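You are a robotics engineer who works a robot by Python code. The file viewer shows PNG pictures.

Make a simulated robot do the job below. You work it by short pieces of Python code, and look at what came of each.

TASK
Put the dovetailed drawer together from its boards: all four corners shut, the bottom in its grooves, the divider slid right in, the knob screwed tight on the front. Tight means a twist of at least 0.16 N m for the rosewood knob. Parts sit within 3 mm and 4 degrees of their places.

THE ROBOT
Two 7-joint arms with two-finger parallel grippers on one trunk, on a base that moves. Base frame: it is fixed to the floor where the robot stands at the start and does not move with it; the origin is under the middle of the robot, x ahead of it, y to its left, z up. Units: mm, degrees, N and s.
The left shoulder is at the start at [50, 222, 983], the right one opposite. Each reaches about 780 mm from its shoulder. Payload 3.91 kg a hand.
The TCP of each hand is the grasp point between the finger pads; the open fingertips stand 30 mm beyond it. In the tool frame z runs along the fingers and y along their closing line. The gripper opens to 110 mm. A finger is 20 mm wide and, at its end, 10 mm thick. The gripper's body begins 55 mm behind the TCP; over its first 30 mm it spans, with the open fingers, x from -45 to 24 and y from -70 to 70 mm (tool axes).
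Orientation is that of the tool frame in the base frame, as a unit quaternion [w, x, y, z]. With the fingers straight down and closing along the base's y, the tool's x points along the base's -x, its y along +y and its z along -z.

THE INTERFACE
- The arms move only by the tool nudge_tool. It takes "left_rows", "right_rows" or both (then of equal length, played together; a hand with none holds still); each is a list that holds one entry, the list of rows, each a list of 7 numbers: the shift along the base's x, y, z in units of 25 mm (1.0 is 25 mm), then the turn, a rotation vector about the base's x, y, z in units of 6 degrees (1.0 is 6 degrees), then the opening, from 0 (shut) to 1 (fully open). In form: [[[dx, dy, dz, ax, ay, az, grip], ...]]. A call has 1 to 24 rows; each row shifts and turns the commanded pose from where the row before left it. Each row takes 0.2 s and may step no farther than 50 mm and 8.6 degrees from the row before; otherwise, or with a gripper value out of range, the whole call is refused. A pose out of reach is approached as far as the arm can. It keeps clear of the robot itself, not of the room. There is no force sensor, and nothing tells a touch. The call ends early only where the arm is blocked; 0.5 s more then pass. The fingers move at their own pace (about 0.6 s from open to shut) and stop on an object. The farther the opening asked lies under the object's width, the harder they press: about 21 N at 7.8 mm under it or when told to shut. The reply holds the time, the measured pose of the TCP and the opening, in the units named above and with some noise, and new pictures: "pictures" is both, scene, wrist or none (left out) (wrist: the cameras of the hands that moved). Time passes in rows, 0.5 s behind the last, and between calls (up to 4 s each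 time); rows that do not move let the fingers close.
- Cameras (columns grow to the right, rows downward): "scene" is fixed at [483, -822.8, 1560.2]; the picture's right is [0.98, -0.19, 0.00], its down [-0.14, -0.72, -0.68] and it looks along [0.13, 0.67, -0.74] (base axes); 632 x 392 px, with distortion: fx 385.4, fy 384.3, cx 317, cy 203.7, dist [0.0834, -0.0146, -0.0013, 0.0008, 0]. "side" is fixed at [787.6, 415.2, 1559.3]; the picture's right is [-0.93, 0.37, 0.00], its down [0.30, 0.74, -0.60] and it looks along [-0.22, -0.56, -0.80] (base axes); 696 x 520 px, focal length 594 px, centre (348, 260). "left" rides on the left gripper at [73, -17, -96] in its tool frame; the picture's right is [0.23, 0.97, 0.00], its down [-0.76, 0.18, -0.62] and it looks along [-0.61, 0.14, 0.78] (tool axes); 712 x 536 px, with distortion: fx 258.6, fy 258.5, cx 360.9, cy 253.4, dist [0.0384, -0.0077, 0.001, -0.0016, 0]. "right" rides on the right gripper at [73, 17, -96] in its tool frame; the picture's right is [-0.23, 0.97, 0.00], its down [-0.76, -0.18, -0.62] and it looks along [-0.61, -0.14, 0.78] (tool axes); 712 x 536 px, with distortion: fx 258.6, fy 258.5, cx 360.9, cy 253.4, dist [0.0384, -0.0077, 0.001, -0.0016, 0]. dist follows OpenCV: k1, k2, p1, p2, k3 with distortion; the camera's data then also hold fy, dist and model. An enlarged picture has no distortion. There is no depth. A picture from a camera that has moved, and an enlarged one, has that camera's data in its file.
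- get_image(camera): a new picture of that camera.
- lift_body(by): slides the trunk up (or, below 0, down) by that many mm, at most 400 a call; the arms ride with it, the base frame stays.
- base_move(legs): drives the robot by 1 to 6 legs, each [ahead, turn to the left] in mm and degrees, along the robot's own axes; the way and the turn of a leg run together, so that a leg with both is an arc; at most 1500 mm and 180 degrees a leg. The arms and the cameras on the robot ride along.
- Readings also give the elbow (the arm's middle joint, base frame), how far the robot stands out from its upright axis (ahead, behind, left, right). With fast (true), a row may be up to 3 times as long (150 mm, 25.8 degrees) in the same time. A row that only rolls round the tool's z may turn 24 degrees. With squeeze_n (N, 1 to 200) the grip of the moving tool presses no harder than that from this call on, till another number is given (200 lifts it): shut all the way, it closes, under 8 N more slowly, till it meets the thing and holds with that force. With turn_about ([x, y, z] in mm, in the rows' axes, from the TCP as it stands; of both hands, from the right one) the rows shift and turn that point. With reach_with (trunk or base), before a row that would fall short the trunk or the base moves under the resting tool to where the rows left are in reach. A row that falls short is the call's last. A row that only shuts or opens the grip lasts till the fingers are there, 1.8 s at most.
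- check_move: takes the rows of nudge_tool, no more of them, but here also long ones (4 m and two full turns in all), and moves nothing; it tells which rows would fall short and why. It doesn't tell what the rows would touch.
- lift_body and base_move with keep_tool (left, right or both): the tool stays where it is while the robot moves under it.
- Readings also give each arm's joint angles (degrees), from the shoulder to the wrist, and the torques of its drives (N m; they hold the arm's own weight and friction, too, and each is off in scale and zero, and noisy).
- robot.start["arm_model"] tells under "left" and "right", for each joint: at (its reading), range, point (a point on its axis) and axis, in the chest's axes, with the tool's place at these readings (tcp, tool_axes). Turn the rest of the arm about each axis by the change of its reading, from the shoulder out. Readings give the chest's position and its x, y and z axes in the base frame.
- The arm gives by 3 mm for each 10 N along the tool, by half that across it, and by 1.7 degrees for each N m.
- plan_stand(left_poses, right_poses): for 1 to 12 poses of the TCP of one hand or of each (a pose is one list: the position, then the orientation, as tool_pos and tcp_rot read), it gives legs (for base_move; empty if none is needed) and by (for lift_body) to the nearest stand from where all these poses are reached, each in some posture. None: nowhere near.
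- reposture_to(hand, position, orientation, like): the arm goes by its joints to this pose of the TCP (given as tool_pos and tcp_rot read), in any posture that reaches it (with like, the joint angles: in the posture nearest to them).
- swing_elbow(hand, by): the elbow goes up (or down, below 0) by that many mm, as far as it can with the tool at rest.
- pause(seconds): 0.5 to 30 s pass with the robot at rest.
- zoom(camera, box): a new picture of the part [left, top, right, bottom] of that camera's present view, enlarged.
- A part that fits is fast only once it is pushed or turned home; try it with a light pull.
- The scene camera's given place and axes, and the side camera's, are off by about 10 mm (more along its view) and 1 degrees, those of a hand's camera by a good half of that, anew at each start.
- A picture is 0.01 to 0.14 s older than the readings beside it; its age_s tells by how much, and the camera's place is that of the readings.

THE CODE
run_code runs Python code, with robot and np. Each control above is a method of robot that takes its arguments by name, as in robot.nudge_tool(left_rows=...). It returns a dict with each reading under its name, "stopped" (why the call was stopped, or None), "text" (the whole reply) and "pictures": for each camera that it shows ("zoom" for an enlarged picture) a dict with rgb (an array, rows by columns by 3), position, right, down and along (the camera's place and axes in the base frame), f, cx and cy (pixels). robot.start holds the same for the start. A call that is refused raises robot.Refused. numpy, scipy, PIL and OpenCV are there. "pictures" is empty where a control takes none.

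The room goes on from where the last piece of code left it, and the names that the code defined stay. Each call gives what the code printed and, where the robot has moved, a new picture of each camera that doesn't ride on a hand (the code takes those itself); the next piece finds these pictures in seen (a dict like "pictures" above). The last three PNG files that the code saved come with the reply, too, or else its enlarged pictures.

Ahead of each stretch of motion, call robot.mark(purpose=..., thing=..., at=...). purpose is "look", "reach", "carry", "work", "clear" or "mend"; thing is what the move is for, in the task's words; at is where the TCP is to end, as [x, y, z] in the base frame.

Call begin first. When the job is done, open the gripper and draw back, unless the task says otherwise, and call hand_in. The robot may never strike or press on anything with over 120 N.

Request:
begin()

```text
The code runs in /workdir/runs/start0.
t: 0.0
left_tool_pos: [383.5, 121.9, 1093.4]
left_tcp_rot: [0.0, -0.001, 1.0, 0.0]
left_grip_width: 110.0
left_joint angles: [127.8, 28.7, -84.0, 84.5, -56.5, 115.2, -114.7]
left_joint torques: [10.11, -0.9, 4.29, -3.26, 0.06, -0.01, -0.04]
left_elbow: [259.9, 347.3, 1152.3]
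right_tool_pos: [353.1, -195.0, 1077.6]
right_tcp_rot: [0.0, 0.0, 1.0, 0.0]
right_grip_width: 110.1
right_joint angles: [131.3, 44.0, -87.4, 97.4, -53.8, 115.2, -117.5]
right_joint torques: [10.49, -1.84, 4.19, -2.46, 0.06, -0.05, 0.15]
right_elbow: [221.9, -412.1, 1132.3]
trunk travel left (down, up): [-225.0, 257.0]
robot x, y, heading: [1.0, 3.2, -0.0]
stands out: [430.0, 293.0, 413.0, 478.0]
chest position: [0.1, -0.2, 981.8]
chest axes: [[1.0, 0.0, 0.0], [0.0, 1.0, 0.0], [0.0, 0.0, 1.0]]
at 0 s; pictures: scene, side
```

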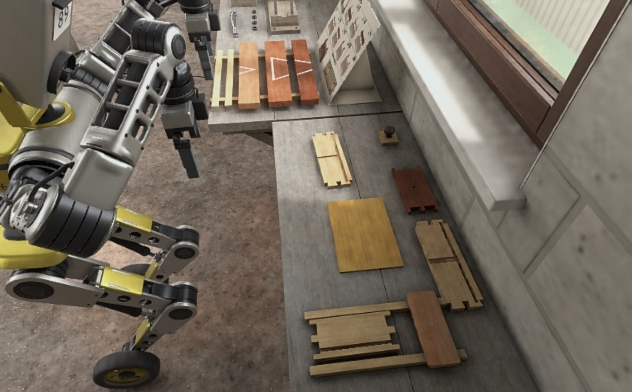

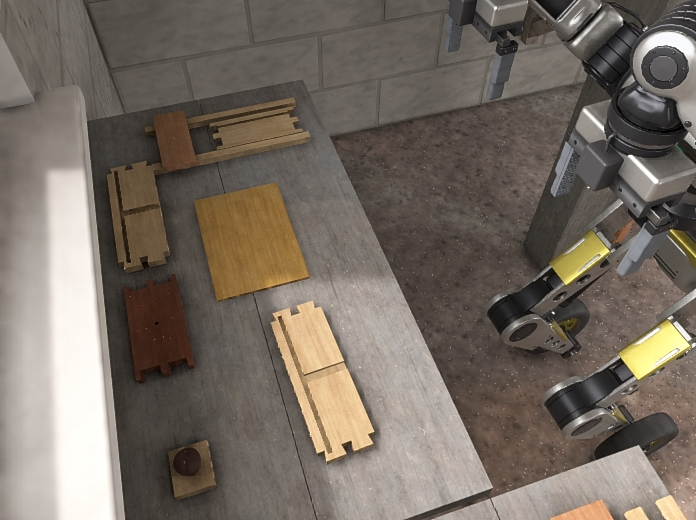

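```python
from PIL import Image
import json
print(robot.start.keys())
print(robot.start['text'])
print(json.dumps(robot.start['arm_model'],default=str))
for k,v in robot.start['pictures'].items():
    print(k,{a:b for a,b in v.items() if a!='rgb'})
def Z(cam,box,name):
    r=robot.zoom(camera=cam,box=box)
    p=r['pictures']['zoom']
    Image.fromarray(p['rgb']).save(name)
    print(name,p['rgb'].shape,{a:b for a,b in p.items() if a!='rgb'})
    return p
z1=Z('side',[130,80,330,200],'z1.png')
z2=Z('side',[90,145,230,290],'z2.png')
z3=Z('side',[250,290,400,470],'z3.png')
```

```text
dict_keys(['stopped', 'text', 't', 'left_tool_pos', 'left_tcp_rot', 'left_grip_width', 'left_joint angles', 'left_joint torques', 'left_elbow', 'right_tool_pos', 'right_tcp_rot', 'right_grip_width', 'right_joint angles', 'right_joint torques', 'right_elbow', 'trunk travel left (down, up)', 'robot x, y, heading', 'stands out', 'chest position', 'chest axes', 'pictures', 'arm_model'])
t: 0.0
left_tool_pos: [383.5, 121.9, 1093.4]
left_tcp_rot: [0.0, -0.001, 1.0, 0.0]
left_grip_width: 110.0
left_joint angles: [127.8, 28.7, -84.0, 84.5, -56.5, 115.2, -114.7]
left_joint torques: [10.11, -0.9, 4.29, -3.26, 0.06, -0.01, -0.04]
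left_elbow: [259.9, 347.3, 1152.3]
right_tool_pos: [353.1, -195.0, 1077.6]
right_tcp_rot: [0.0, 0.0, 1.0, 0.0]
right_grip_width: 110.1
right_joint angles: [131.3, 44.0, -87.4, 97.4, -53.8, 115.2, -117.5]
right_joint torques: [10.49, -1.84, 4.19, -2.46, 0.06, -0.05, 0.15]
right_elbow: [221.9, -412.1, 1132.3]
trunk travel left (down, up): [-225.0, 257.0]
robot x, y, heading: [1.0, 3.2, -0.0]
stands out: [430.0, 293.0, 413.0, 478.0]
chest position: [0.1, -0.2, 981.8]
chest axes: [[1.0, 0.0, 0.0], [0.0, 1.0, 0.0], [0.0, 0.0, 1.0]]
{"left": {"at": [127.81, 28.72, -83.99, 84.48, -56.53, 115.16, -114.65], "range": [[-66.0, 170.0], [-23.0, 147.0], [-147.0, 147.0], [2.0, 144.0], [-164.0, 164.0], [-115.0, 115.0], [-172.0, 172.0]], "point": [[50.0, 157.8, 0.0], [50.0, 222.2, 0.0], [111.9, 265.1, 48.0], [262.5, 347.8, 167.5], [310.5, 283.3, 216.7], [384.7, 122.3, 300.1], [384.7, 122.3, 245.1]], "axis": [[0.0, -1.0, 0.0], [-0.613, 0.0, 0.7901], [-0.6929, -0.4805, -0.5376], [0.6494, -0.0919, -0.7549], [-0.3785, 0.8219, -0.4257], [0.9083, 0.4183, -0.0001], [-0.0001, 0.0005, 1.0]], "slides": [false, false, false, false, false, false, false], "tcp": [384.7, 122.2, 110.1], "tool_axes": [[-1.0, -0.0012, -0.0001], [-0.0012, 1.0, -0.0005], [0.0001, -0.0005, -1.0]]}, "right": {"at": [131.28, 43.96, -87.44, 97.4, -53.83, 115.16, -117.53], "range": [[-66.0, 170.0], [-23.0, 147.0], [-147.0, 147.0], [2.0, 144.0], [-164.0, 164.0], [-115.0, 115.0], [-172.0, 172.0]], "point": [[50.0, -157.8, 0.0], [50.0, -222.2, 0.0], [98.3, -284.2, 42.4], [220.8, -414.5, 151.1], [271.3, -352.4, 201.1], [353.2, -195.3, 284.5], [353.2, -195.2, 229.5]], "axis": [[0.0, -1.0, 0.0], [0.6597, 0.0, -0.7515], [0.5409, -0.6942, 0.4748], [-0.6824, -0.0322, 0.7303], [0.4179, 0.8025, 0.4259], [-0.8869, 0.4619, -0.0001], [0.0005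, 0.0006, -1.0]], "slides": [false, false, false, false, false, false, false], "tcp": [353.3, -195.1, 94.5], "tool_axes": [[-1.0, -0.0003, -0.0005], [-0.0003, 1.0, 0.0006], [0.0005, 0.0006, -1.0]]}}
scene {'position': array([ 483. , -822.8, 1560.2]), 'right': array([ 0.9827, -0.1851,  0.    ]), 'down': array([-0.1362, -0.7235, -0.6768]), 'along': array([ 0.1252,  0.6651, -0.7362]), 'f': 385.4, 'cx': 317.0, 'cy': 203.7, 'fy': 384.3, 'dist': array([ 0.0834, -0.0146, -0.0013,  0.0008,  0.    ]), 'model': 'radial', 'age_s': 0.043}
right {'position': array([ 281.3, -178.4, 1172.9]), 'right': array([0.2259, 0.9742, 0.0014]), 'down': array([ 0.7608, -0.1774,  0.6243]), 'along': array([ 0.6084, -0.1399, -0.7812]), 'f': 258.6, 'cx': 360.9, 'cy': 253.4, 'fy': 258.5, 'dist': array([ 0.0384, -0.0077,  0.001 , -0.0016,  0.    ]), 'model': 'radial', 'age_s': 0.04}
left {'position': array([ 312. ,  106. , 1188.3]), 'right': array([-0.2308,  0.973 , -0.0014]), 'down': array([0.7598, 0.1812, 0.6244]), 'along': array([ 0.6078,  0.1429, -0.781 ]), 'f': 258.6, 'cx': 360.9, 'cy': 253.4, 'fy': 258.5, 'dist': array([ 0.0384, -0.0077,  0.001 , -0.0016,  0.    ]), 'model': 'radial', 'age_s': 0.026}
side {'position': array([ 787.6,  415.2, 1559.3]), 'right': array([-0.9285,  0.3714,  0.    ]), 'down': array([ 0.2962,  0.7407, -0.603 ]), 'along': array([-0.224 , -0.5599, -0.7977]), 'f': 593.7, 'cx': 348.0, 'cy': 260.0, 'age_s': 0.066}
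z1.png (520, 696, 3) {'position': array([ 787.6,  415.2, 1559.3]), 'right': array([-0.9285,  0.3714,  0.    ]), 'down': array([ 0.2962,  0.7407, -0.603 ]), 'along': array([-0.224 , -0.5599, -0.7977]), 'f': 2066.0, 'cx': 758.6, 'cy': 677.6, 'age_s': 0.066}
z2.png (520, 696, 3) {'position': array([ 787.6,  415.2, 1559.3]), 'right': array([-0.9285,  0.3714,  0.    ]), 'down': array([ 0.2962,  0.7407, -0.603 ]), 'along': array([-0.224 , -0.5599, -0.7977]), 'f': 2129.1, 'cx': 1022.2, 'cy': 412.4, 'age_s': 0.066}
z3.png (520, 696, 3) {'position': array([ 787.6,  415.2, 1559.3]), 'right': array([-0.9285,  0.3714,  0.    ]), 'down': array([ 0.2962,  0.7407, -0.603 ]), 'along': array([-0.224 , -0.5599, -0.7977]), 'f': 1715.1, 'cx': 414.4, 'cy': -86.7, 'age_s': 0.066}
at 0 s; pictures: z1.png, z2.png, z3.png
```

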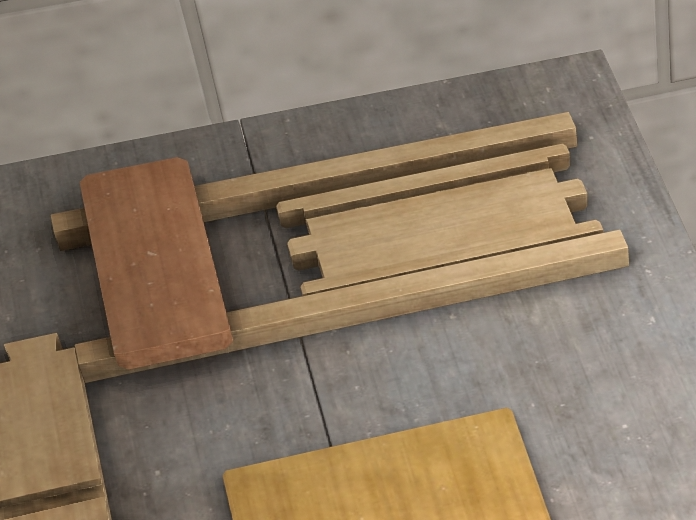

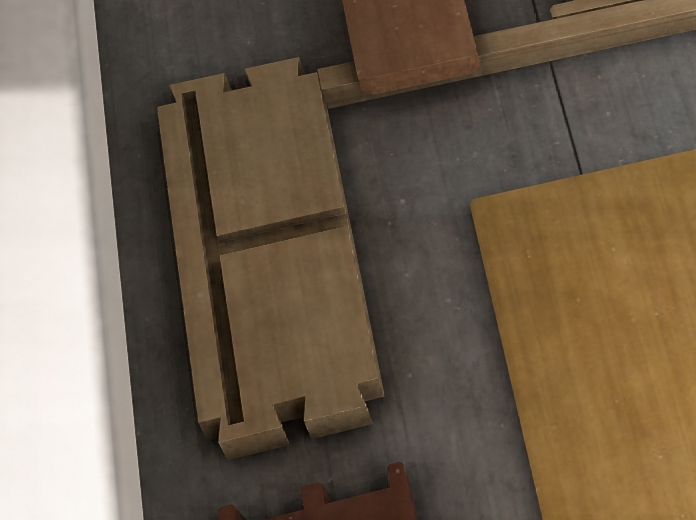

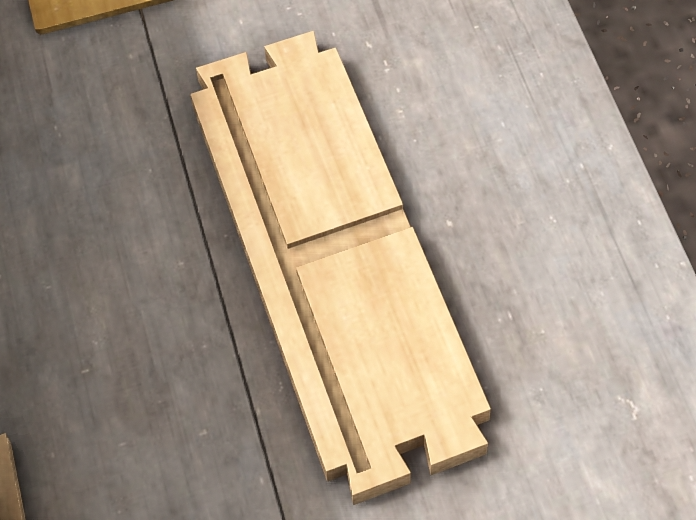

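```python
z4=Z('side',[100,265,230,390],'z4.png')
z5=Z('side',[140,420,250,510],'z5.png')
z6=Z('side',[175,170,335,310],'z6.png')
```

```text
z4.png (520, 696, 3) {'position': array([ 787.6,  415.2, 1559.3]), 'right': array([-0.9285,  0.3714,  0.    ]), 'down': array([ 0.2962,  0.7407, -0.603 ]), 'along': array([-0.224 , -0.5599, -0.7977]), 'f': 2469.7, 'cx': 1109.3, 'cy': -20.8, 'age_s': 0.066}
z5.png (520, 696, 3) {'position': array([ 787.6,  415.2, 1559.3]), 'right': array([-0.9285,  0.3714,  0.    ]), 'down': array([ 0.2962,  0.7407, -0.603 ]), 'along': array([-0.224 , -0.5599, -0.7977]), 'f': 3430.2, 'cx': 1232.0, 'cy': -924.4, 'age_s': 0.066}
z6.png (520, 696, 3) {'position': array([ 787.6,  415.2, 1559.3]), 'right': array([-0.9285,  0.3714,  0.    ]), 'down': array([ 0.2962,  0.7407, -0.603 ]), 'along': array([-0.224 , -0.5599, -0.7977]), 'f': 2205.1, 'cx': 693.4, 'cy': 334.3, 'age_s': 0.066}
at 0 s; pictures: z4.png, z5.png, z6.png
```

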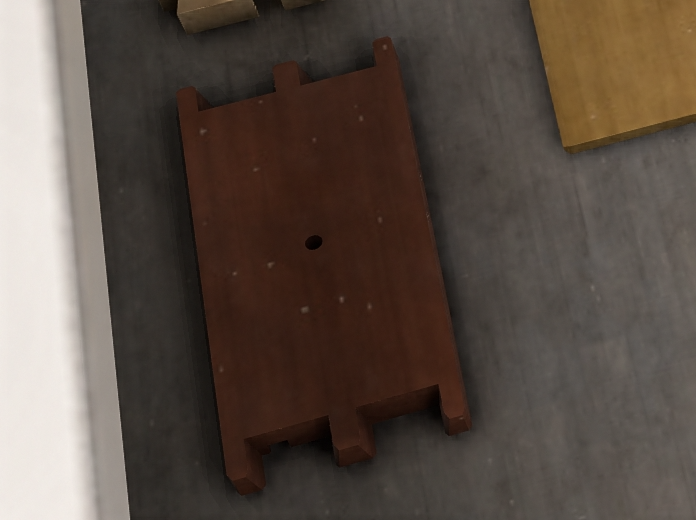

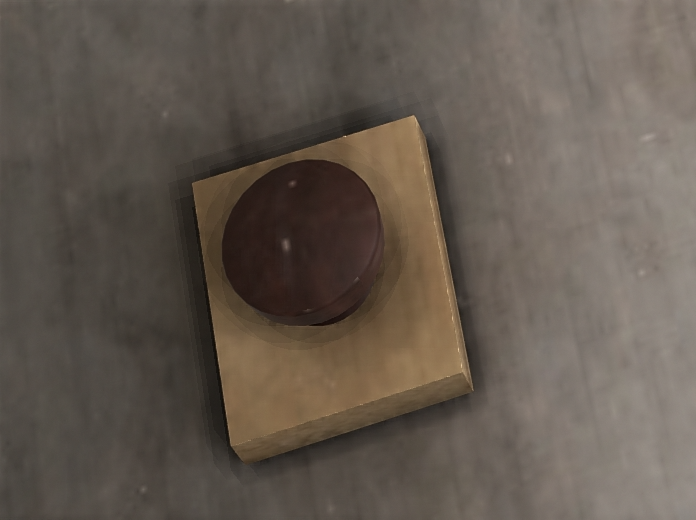

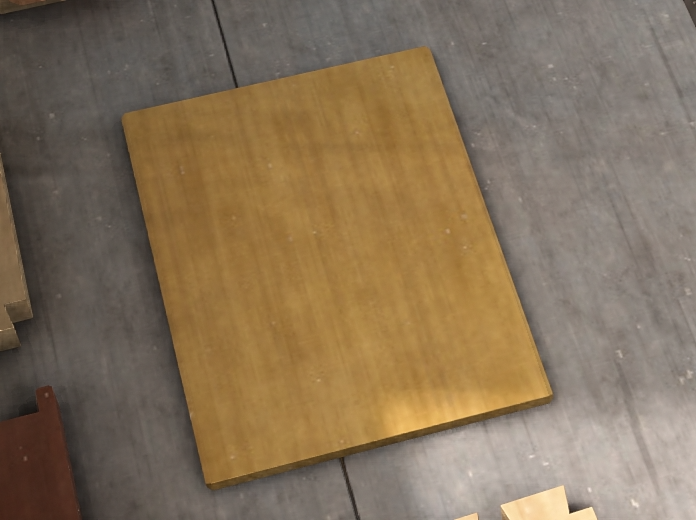

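```python
z7=Z('scene',[290,275,480,390],'z7.png')
z8=Z('scene',[360,110,460,225],'z8.png')
z9=Z('scene',[200,0,400,125],'z9.png')
```

```text
z7.png (389, 632, 3) {'position': array([ 483. , -822.8, 1560.2]), 'right': array([ 0.9827, -0.1851,  0.    ]), 'down': array([-0.1362, -0.7235, -0.6768]), 'along': array([ 0.1252,  0.6651, -0.7362]), 'f': 1301.7, 'cx': 90.8, 'cy': -234.5, 'age_s': 0.043}
z8.png (389, 632, 3) {'position': array([ 483. , -822.8, 1560.2]), 'right': array([ 0.9827, -0.1851,  0.    ]), 'down': array([-0.1362, -0.7235, -0.6768]), 'along': array([ 0.1252,  0.6651, -0.7362]), 'f': 1309.6, 'cx': 3.3, 'cy': 316.9, 'age_s': 0.043}
z9.png (389, 632, 3) {'position': array([ 483. , -822.8, 1560.2]), 'right': array([ 0.9827, -0.1851,  0.    ]), 'down': array([-0.1362, -0.7235, -0.6768]), 'along': array([ 0.1252,  0.6651, -0.7362]), 'f': 1229.7, 'cx': 369.2, 'cy': 637.5, 'age_s': 0.043}
at 0 s; pictures: z7.png, z8.png, z9.png
```

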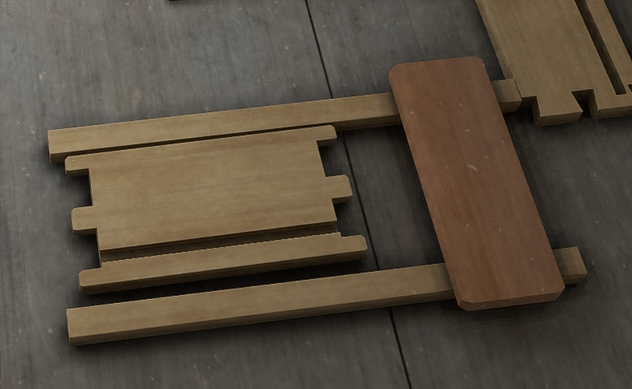

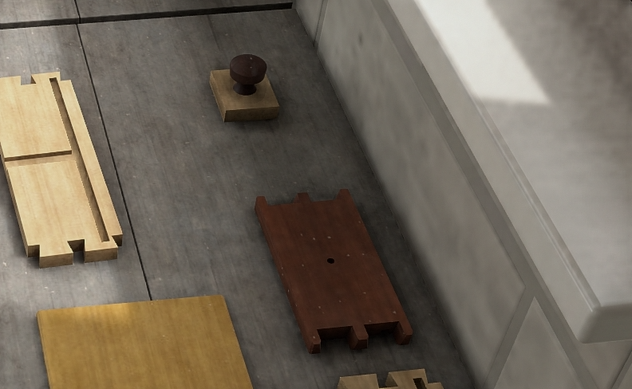

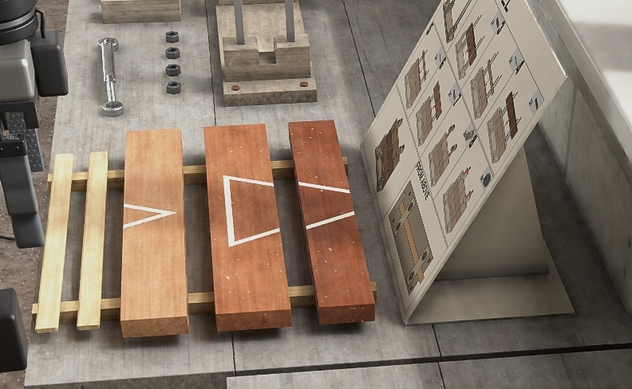

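```python
def G(cam,name=None):
    r=robot.get_image(camera=cam)
    p=r['pictures'][cam]
    if name: Image.fromarray(p['rgb']).save(name)
    return p
l0=G('left','l0.png'); r0=G('right','r0.png')
s=G('scene'); Image.fromarray(s['rgb']).resize((1264,784),Image.LANCZOS).save('s0.png')
```

```text
at 0 s; pictures: l0.png, r0.png, s0.png
```

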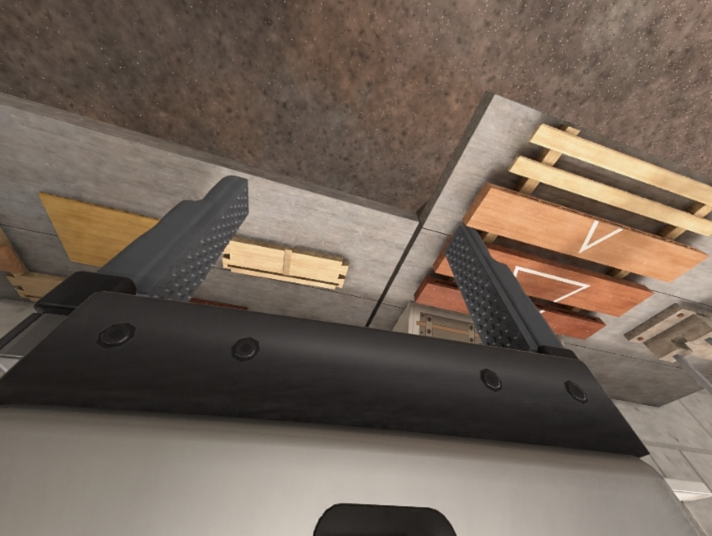

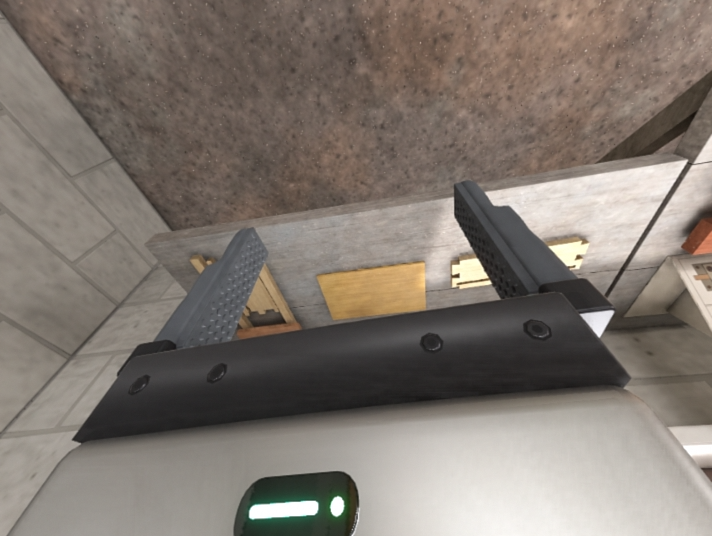

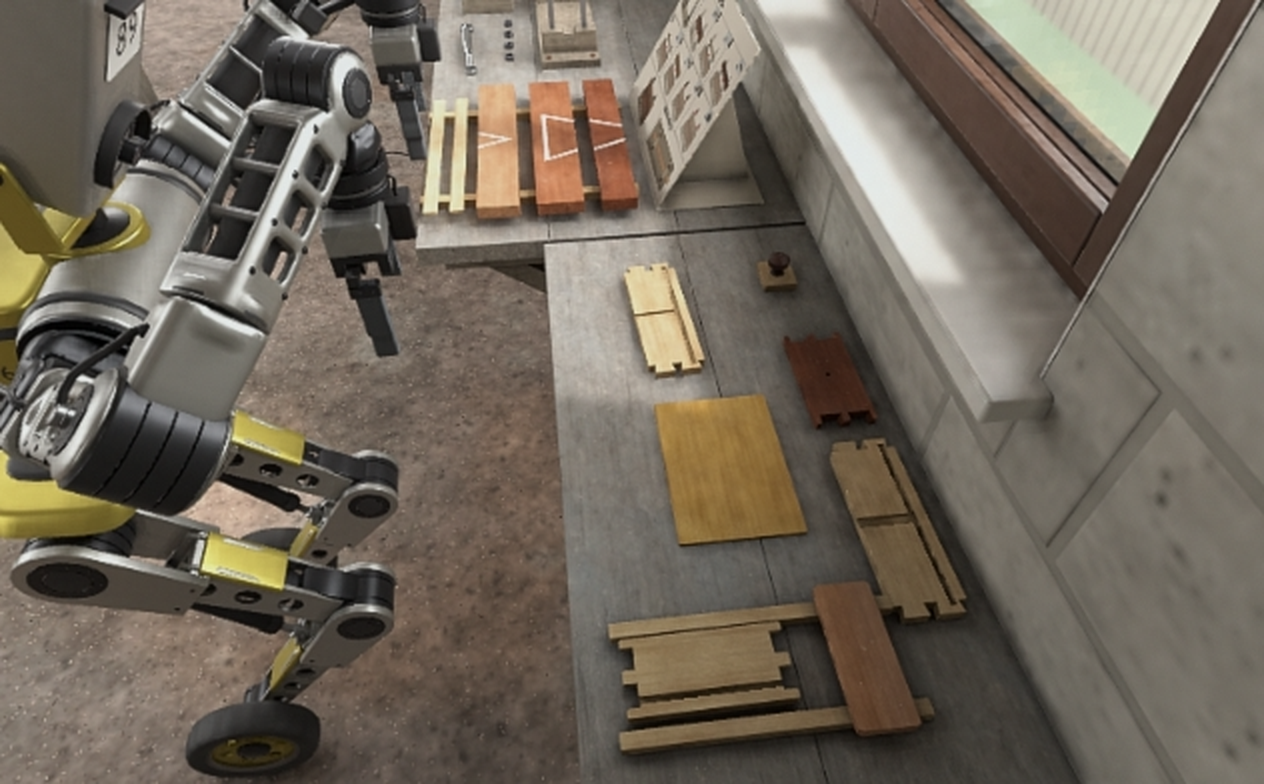

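```python
import time, cv2, os
def zm(cam,box):
    r=robot.zoom(camera=cam,box=[float(b) for b in box])
    return r['pictures']['zoom']
def mosaic(cam,box,s=6):
    W,H={'side':(696,520),'scene':(632,392),'left':(712,536),'right':(712,536)}[cam]
    f0={'side':593.7,'scene':385.4,'left':258.6,'right':258.6}[cam]
    tw,th=W/s,H/s
    nx=max(1,int(np.ceil((box[2]-box[0]-tw)/(tw*0.88)))+1); ny=max(1,int(np.ceil((box[3]-box[1]-th)/(th*0.88)))+1)
    xs=np.linspace(box[0],max(box[0],box[2]-tw),nx); ys=np.linspace(box[1],max(box[1],box[3]-th),ny)
    T=[]
    for y in ys:
        for x in xs:
            x=min(max(x,0),W-tw); y=min(max(y,0),H-th)
            T.append(zm(cam,[x,y,x+tw,y+th]))
    f=f0*s
    u0=min((-t['cx'])/t['f'] for t in T); u1=max((t['rgb'].shape[1]-t['cx'])/t['f'] for t in T)
    v0=min((-t['cy'])/t['f'] for t in T); v1=max((t['rgb'].shape[0]-t['cy'])/t['f'] for t in T)
    cx,cy=-u0*f,-v0*f; w,h=int((u1-u0)*f),int((v1-v0)*f)
    acc=np.zeros((h,w,3),np.float32); wt=np.zeros((h,w),np.float32)
    for t in T:
        k=f/t['f']
        # continuous coords: pixel i has centre i+0.5
        M=np.array([[k,0,cx+k*(0.5-t['cx'])-0.5],[0,k,cy+k*(0.5-t['cy'])-0.5]])
        hh,ww=t['rgb'].shape[:2]
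        m=np.minimum.outer(np.minimum(np.arange(hh),np.arange(hh)[::-1]),np.minimum(np.arange(ww),np.arange(ww)[::-1])).astype(np.float32)
        m=np.clip(m,0,30)**2+1e-4
        mm=cv2.warpAffine(m,M,(w,h))
        acc+=cv2.warpAffine(t['rgb'].astype(np.float32),M,(w,h),flags=cv2.INTER_CUBIC,borderMode=cv2.BORDER_REPLICATE)*mm[...,None]; wt+=mm
    out=dict(T[0]); out['rgb']=np.clip(acc/np.maximum(wt,1e-9)[...,None],0,255).astype(np.uint8); out['f']=f; out['cx']=cx; out['cy']=cy; out['cam']=cam
    for k in ('position','right','down','along'): out[k]=np.mean([t[k] for t in T],axis=0)
    return out
t0=time.time()
MS=mosaic('side',[80,60,696,520]); print(time.time()-t0, MS['rgb'].shape, MS['cx'],MS['cy'])
MC=mosaic('scene',[150,60,500,392]); print(time.time()-t0, MC['rgb'].shape, MC['cx'],MC['cy'])
Image.fromarray(MS['rgb']).resize((MS['rgb'].shape[1]//3,MS['rgb'].shape[0]//3),Image.LANCZOS).save('a.png')
Image.fromarray(MC['rgb']).resize((MC['rgb'].shape[1]//2,MC['rgb'].shape[0]//2),Image.LANCZOS).save('b.png')
print(os.cpu_count())
```

```text
90.21871852874756 (2760, 3696, 3) 1608.177184261522 1200.005307945067
126.79148626327515 (1969, 2084, 3) 996.4171734307711 853.9362146819764
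2
at 0 s; pictures: a.png, b.png
```

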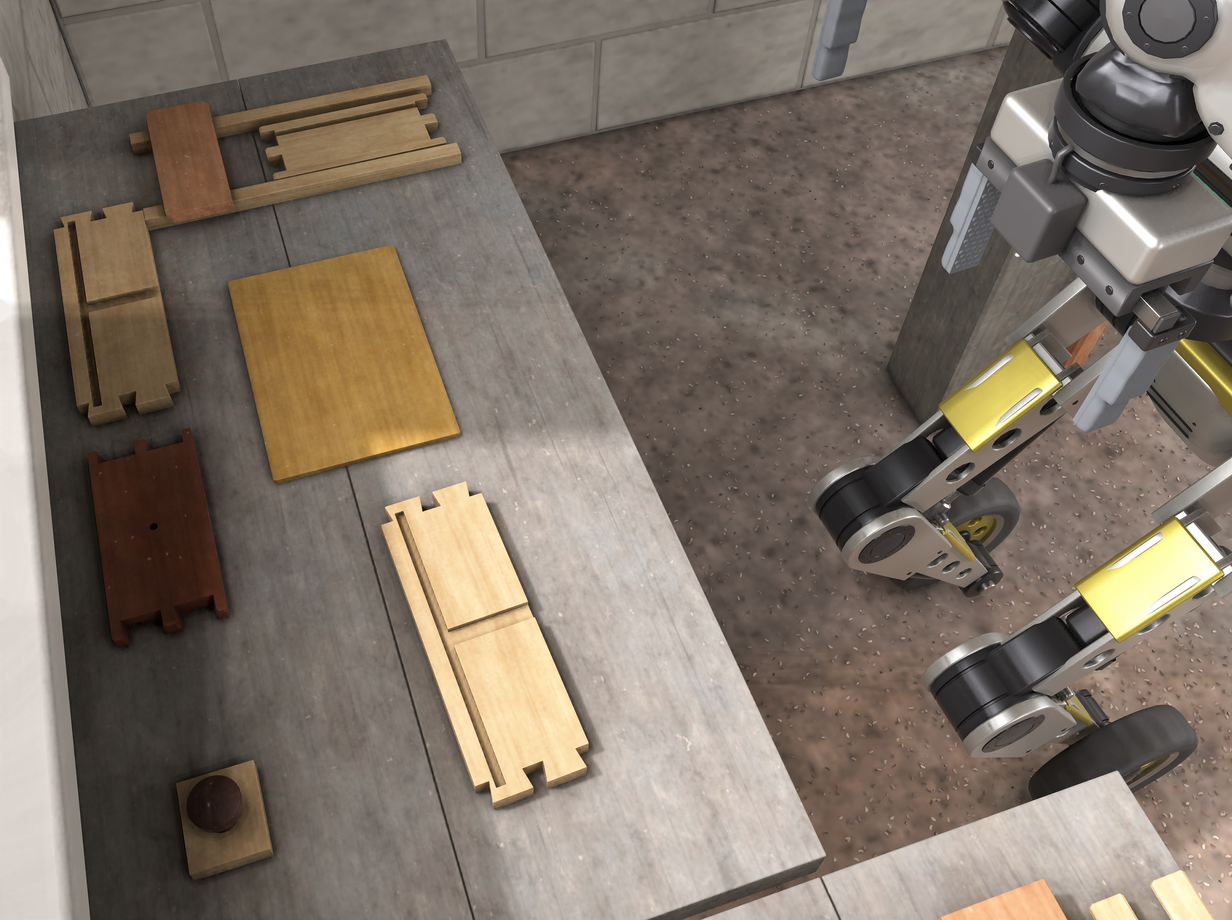

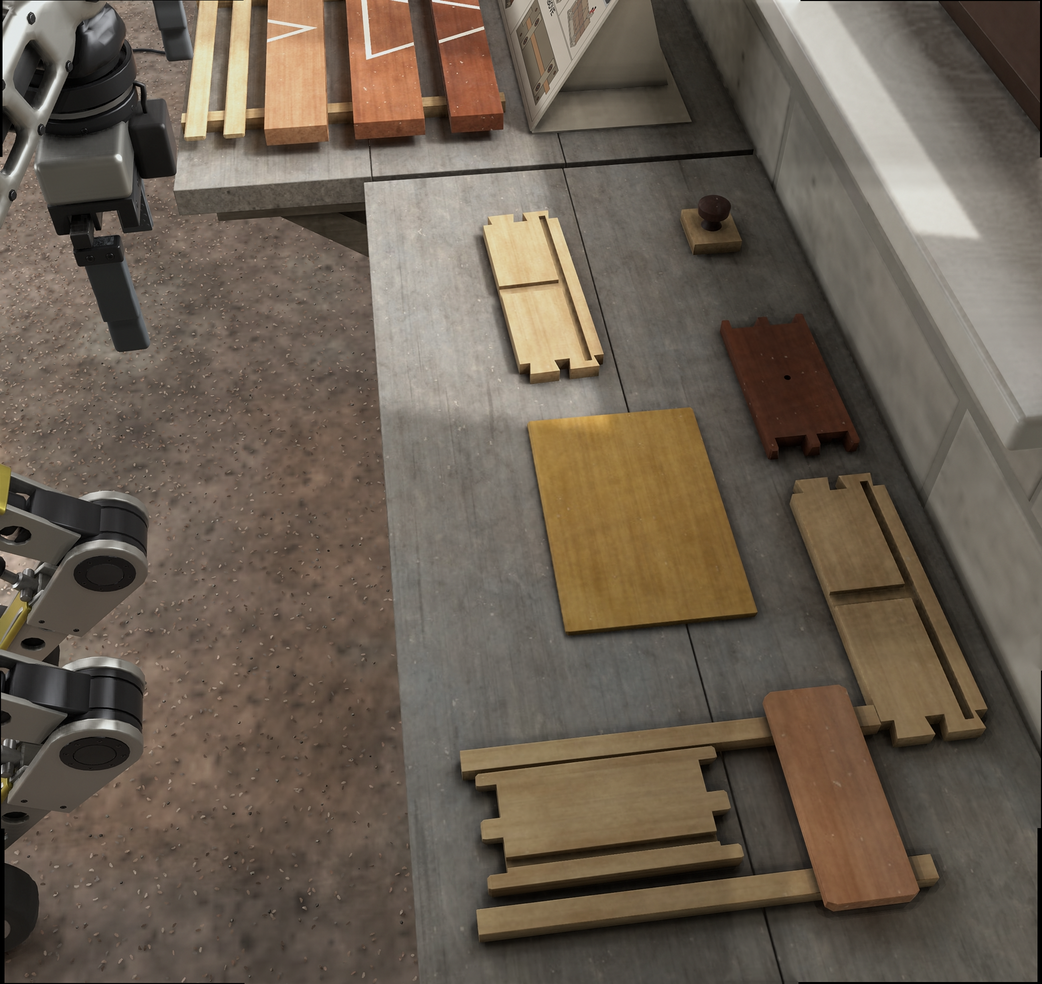

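```python
import pickle
pickle.dump((MS,MC),open('mos0.pkl','wb'))
def crop(P,box,name,k=1.0,grid=50,gamma=1.0):
    x0,y0,x1,y1=[int(b) for b in box]
    im=P['rgb'][max(y0,0):y1,max(x0,0):x1]; x0=max(x0,0); y0=max(y0,0)
    if gamma!=1: im=(255*(im/255.)**gamma).astype(np.uint8)
    im=cv2.resize(im,None,fx=k,fy=k,interpolation=cv2.INTER_CUBIC).copy()
    if grid:
        for x in range((x0//grid+1)*grid,x1,grid):
            cv2.line(im,(int((x-x0)*k),0),(int((x-x0)*k),8),(0,255,255),1); cv2.putText(im,str(x),(int((x-x0)*k)-14,20),0,0.35,(0,255,255),1)
        for y in range((y0//grid+1)*grid,y1,grid):
            cv2.line(im,(0,int((y-y0)*k)),(8,int((y-y0)*k)),(0,255,255),1); cv2.putText(im,str(y),(10,int((y-y0)*k)+4),0,0.35,(0,255,255),1)
    Image.fromarray(im).save(name)
crop(MS,[1100,1400,1900,2450],'a.png',1,grid=0)
crop(MC,[900,400,1300,800],'b.png',2.5,grid=0)
```

```text
at 0 s; pictures: a.png, b.png
```

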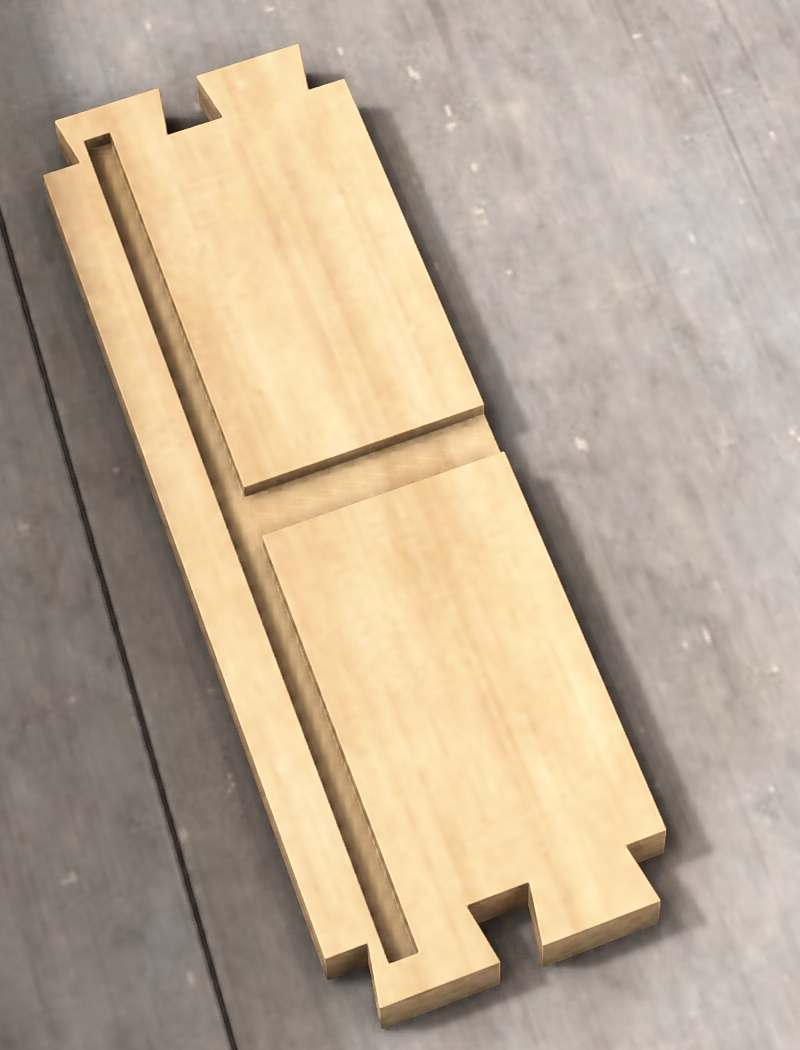

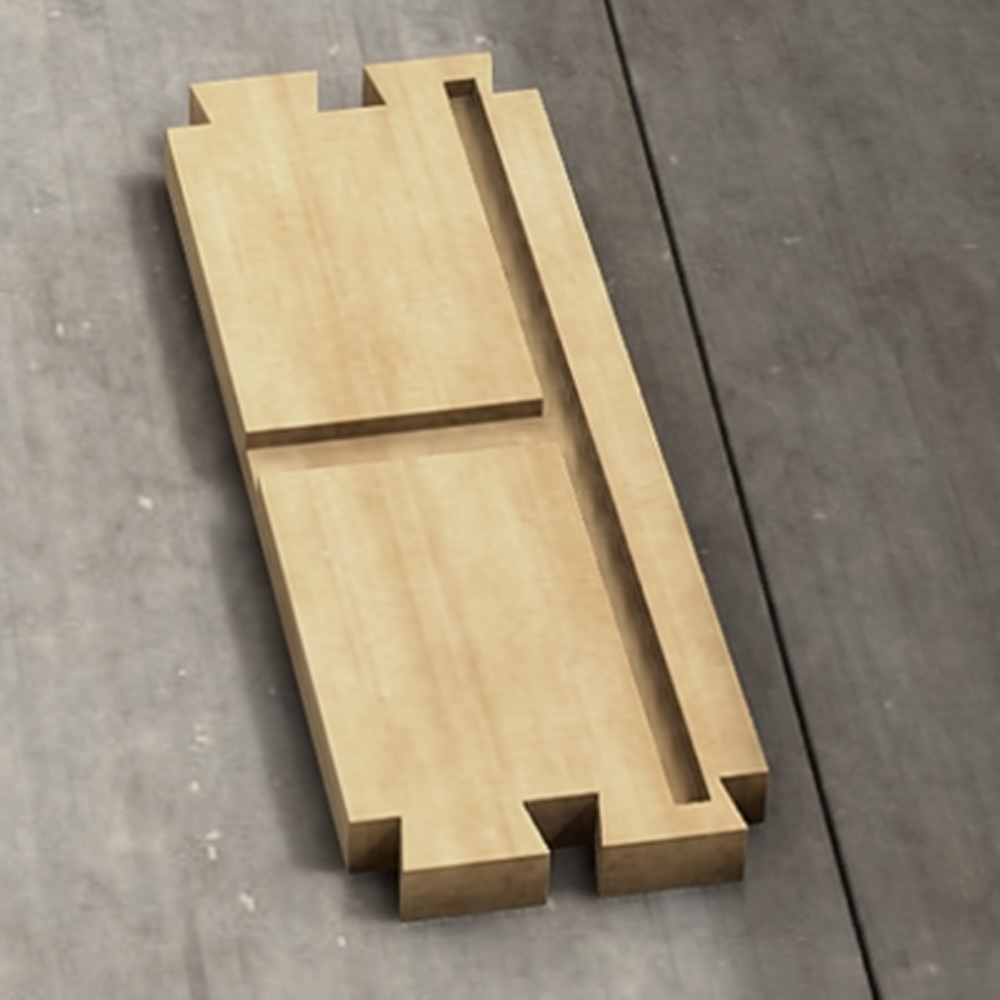

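```python
crop(MS,[100,570,600,1300],'a.png',1.4,grid=0,gamma=0.7)
crop(MC,[1540,920,2020,1520],'b.png',1.7,grid=0,gamma=0.7)
crop(MS,[220,1250,740,1970],'c.png',1.4,grid=0,gamma=0.5)
```

```text
at 0 s; pictures: a.png, b.png, c.png
```

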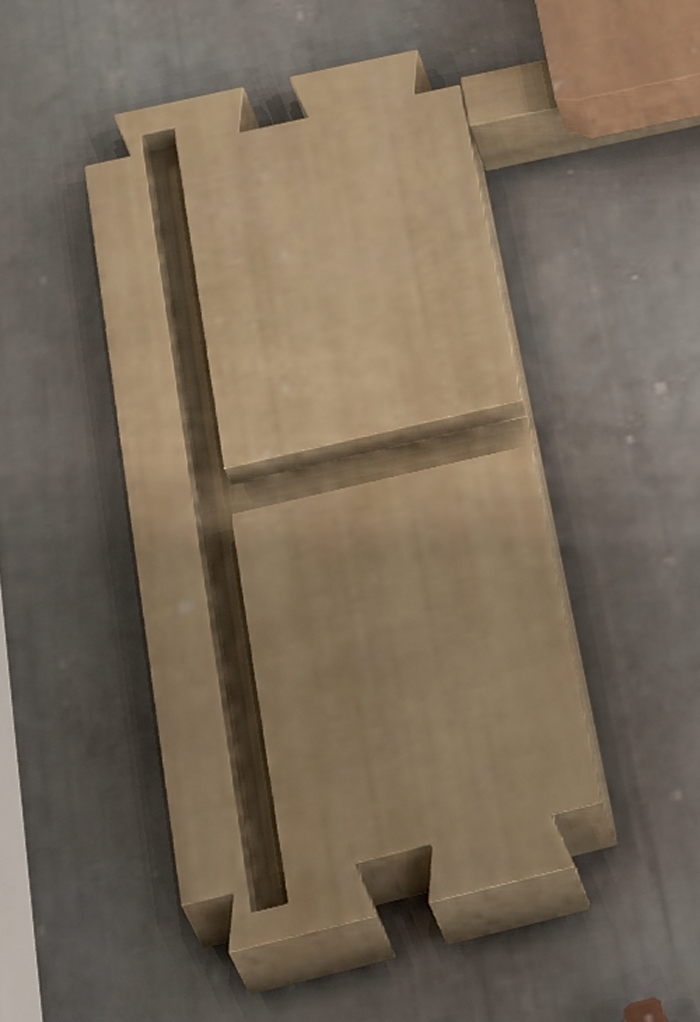

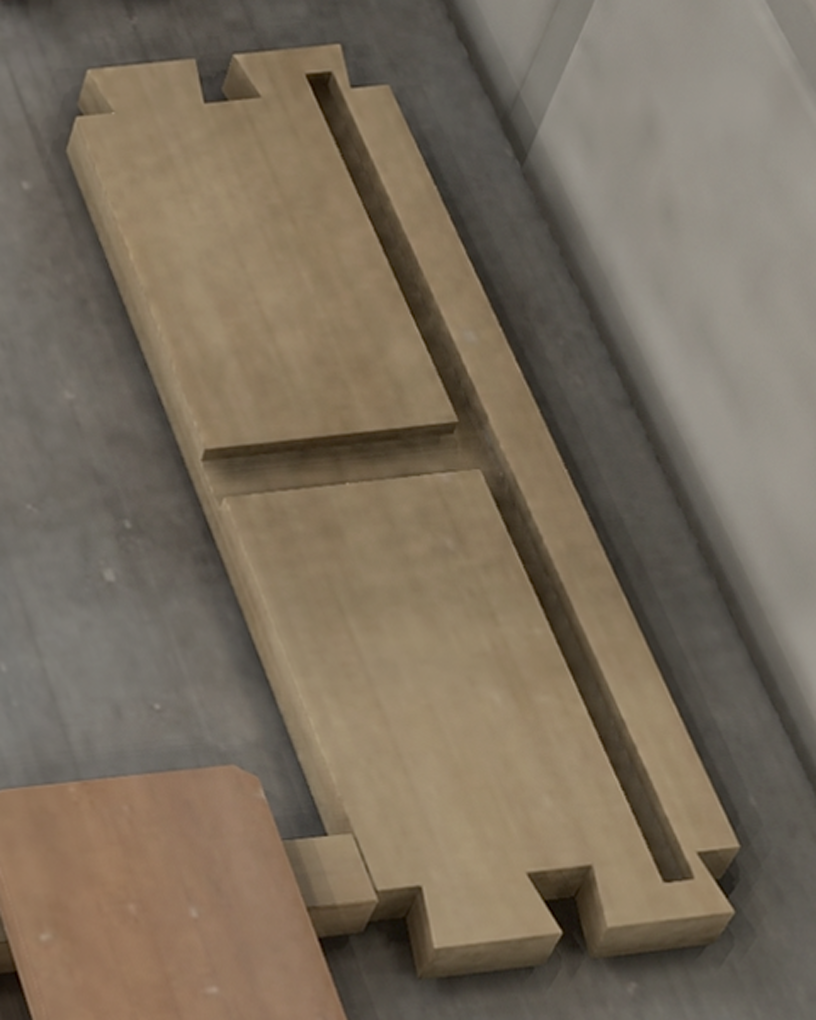

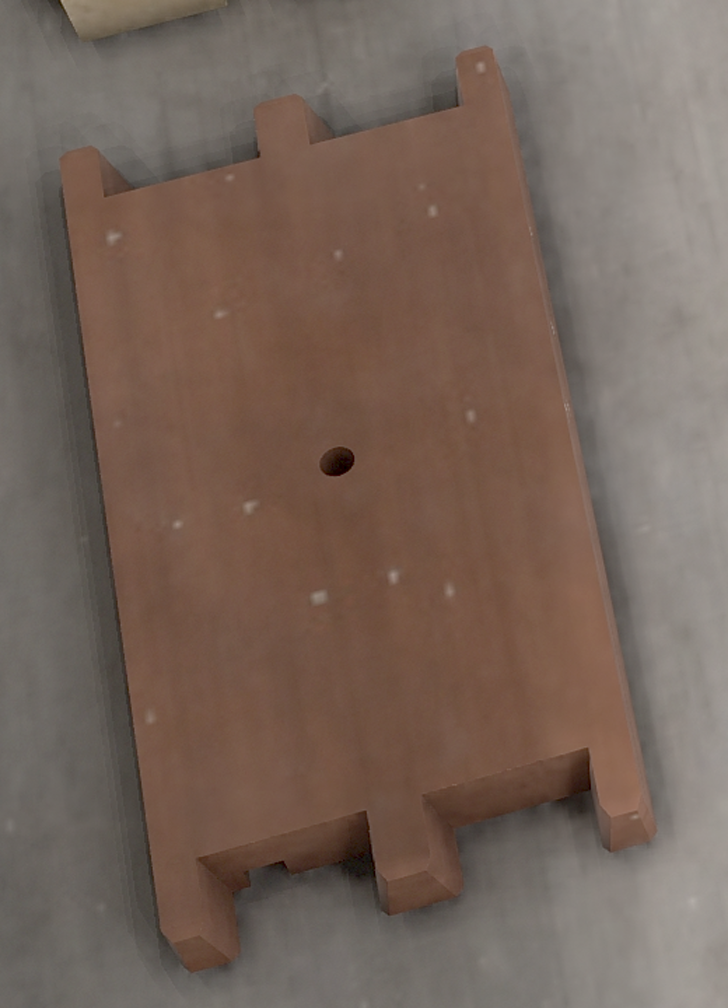

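```python
crop(MC,[1410,600,1750,940],'a.png',3,grid=0,gamma=0.5)
crop(MC,[900,1460,1520,1900],'b.png',2,grid=0,gamma=0.7)
crop(MS,[740,200,1420,640],'c.png',1.8,grid=0,gamma=0.7)
```

```text
at 0 s; pictures: a.png, b.png, c.png
```

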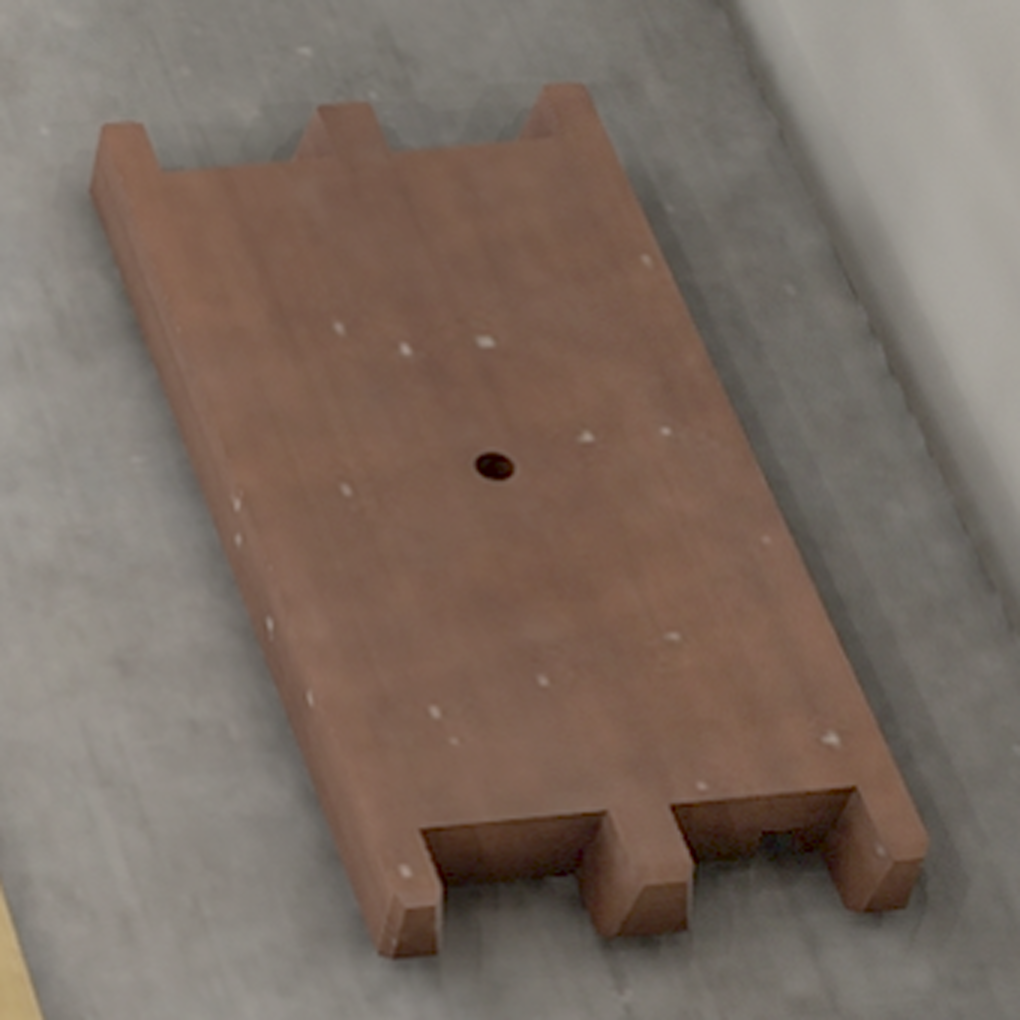

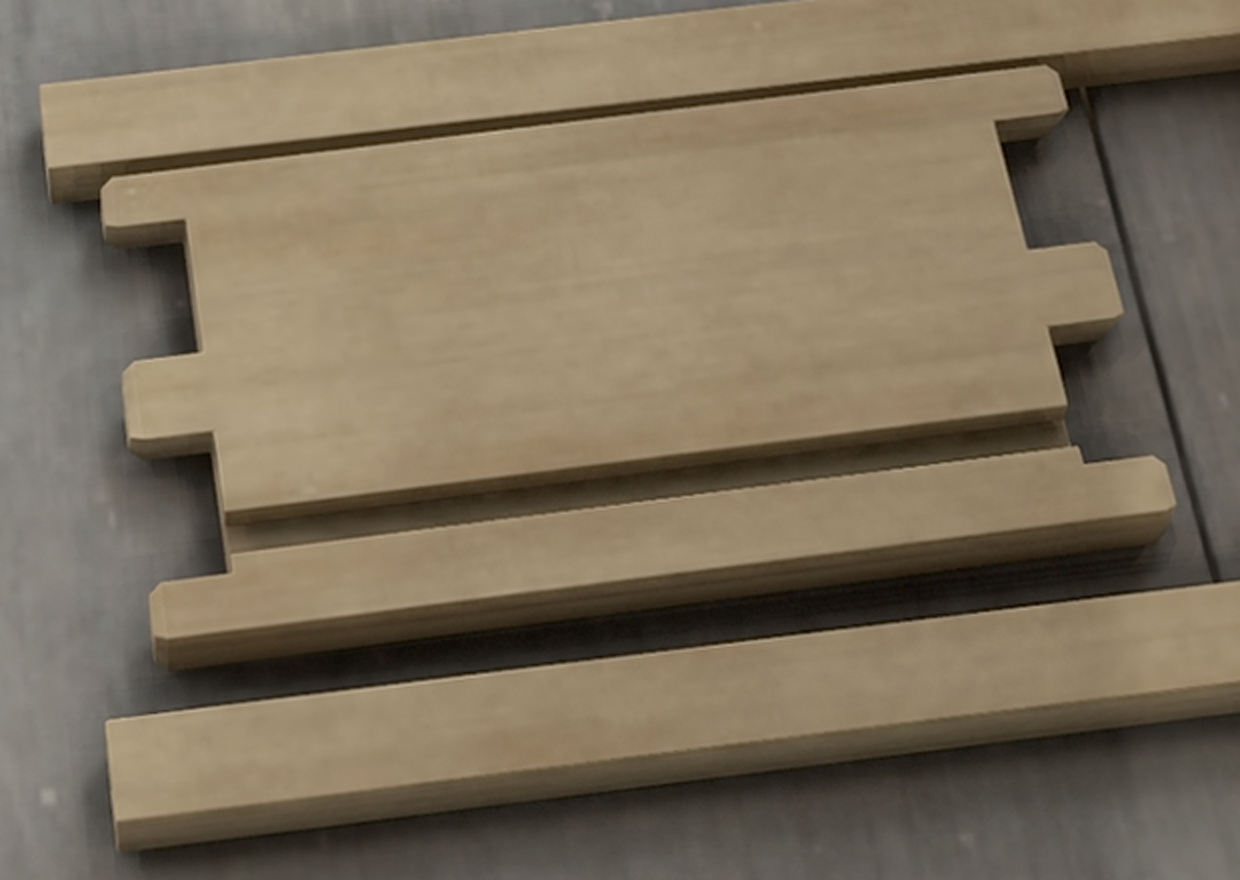

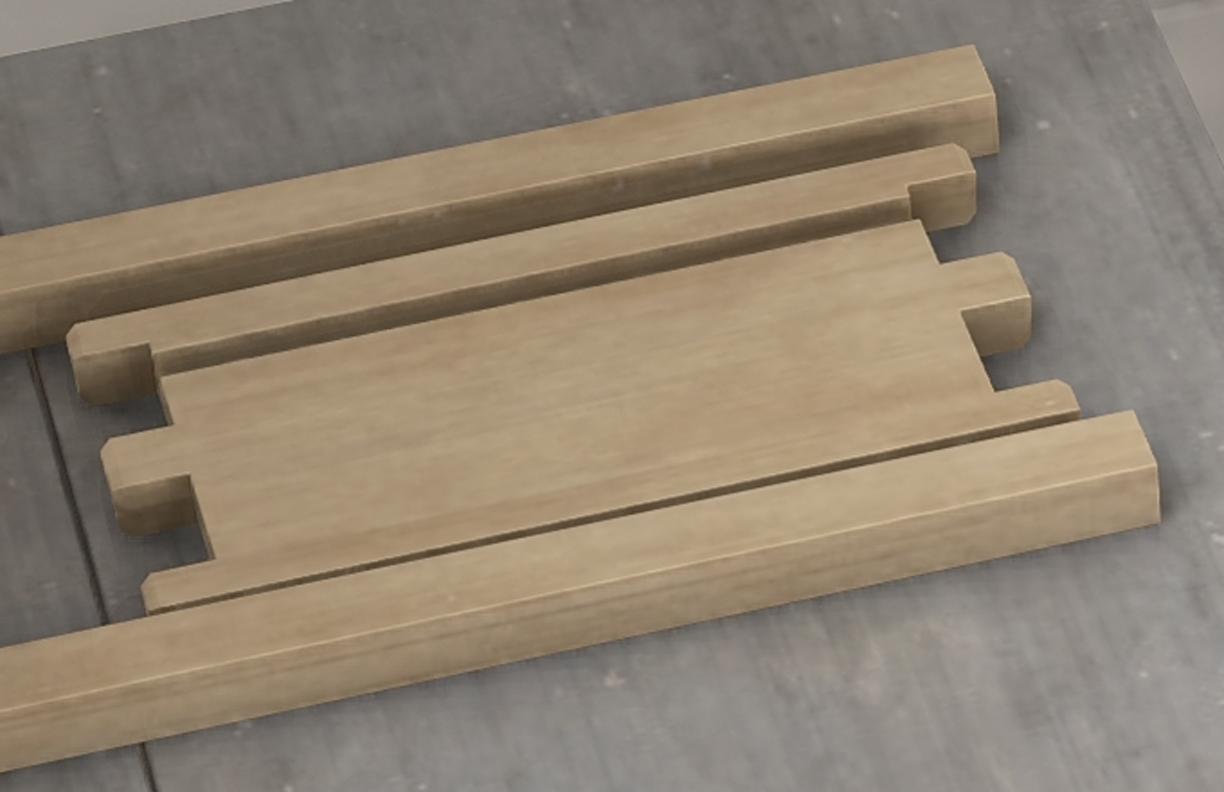

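```python
crop(MS,[2380,0,3600,1340],'a.png',0.9,grid=0,gamma=0.8)
MC2=mosaic('scene',[150,20,256,86])
crop(MC,[60,380,400,740],'b.png',2.5,grid=0,gamma=0.6)
crop(MC2,[0,0,640,400],'c.png',2,grid=0,gamma=0.6)
print(MC2['cx'],MC2['cy'])
```

```text
985.1697725228117 1082.052229790515
at 0 s; pictures: a.png, b.png, c.png
```

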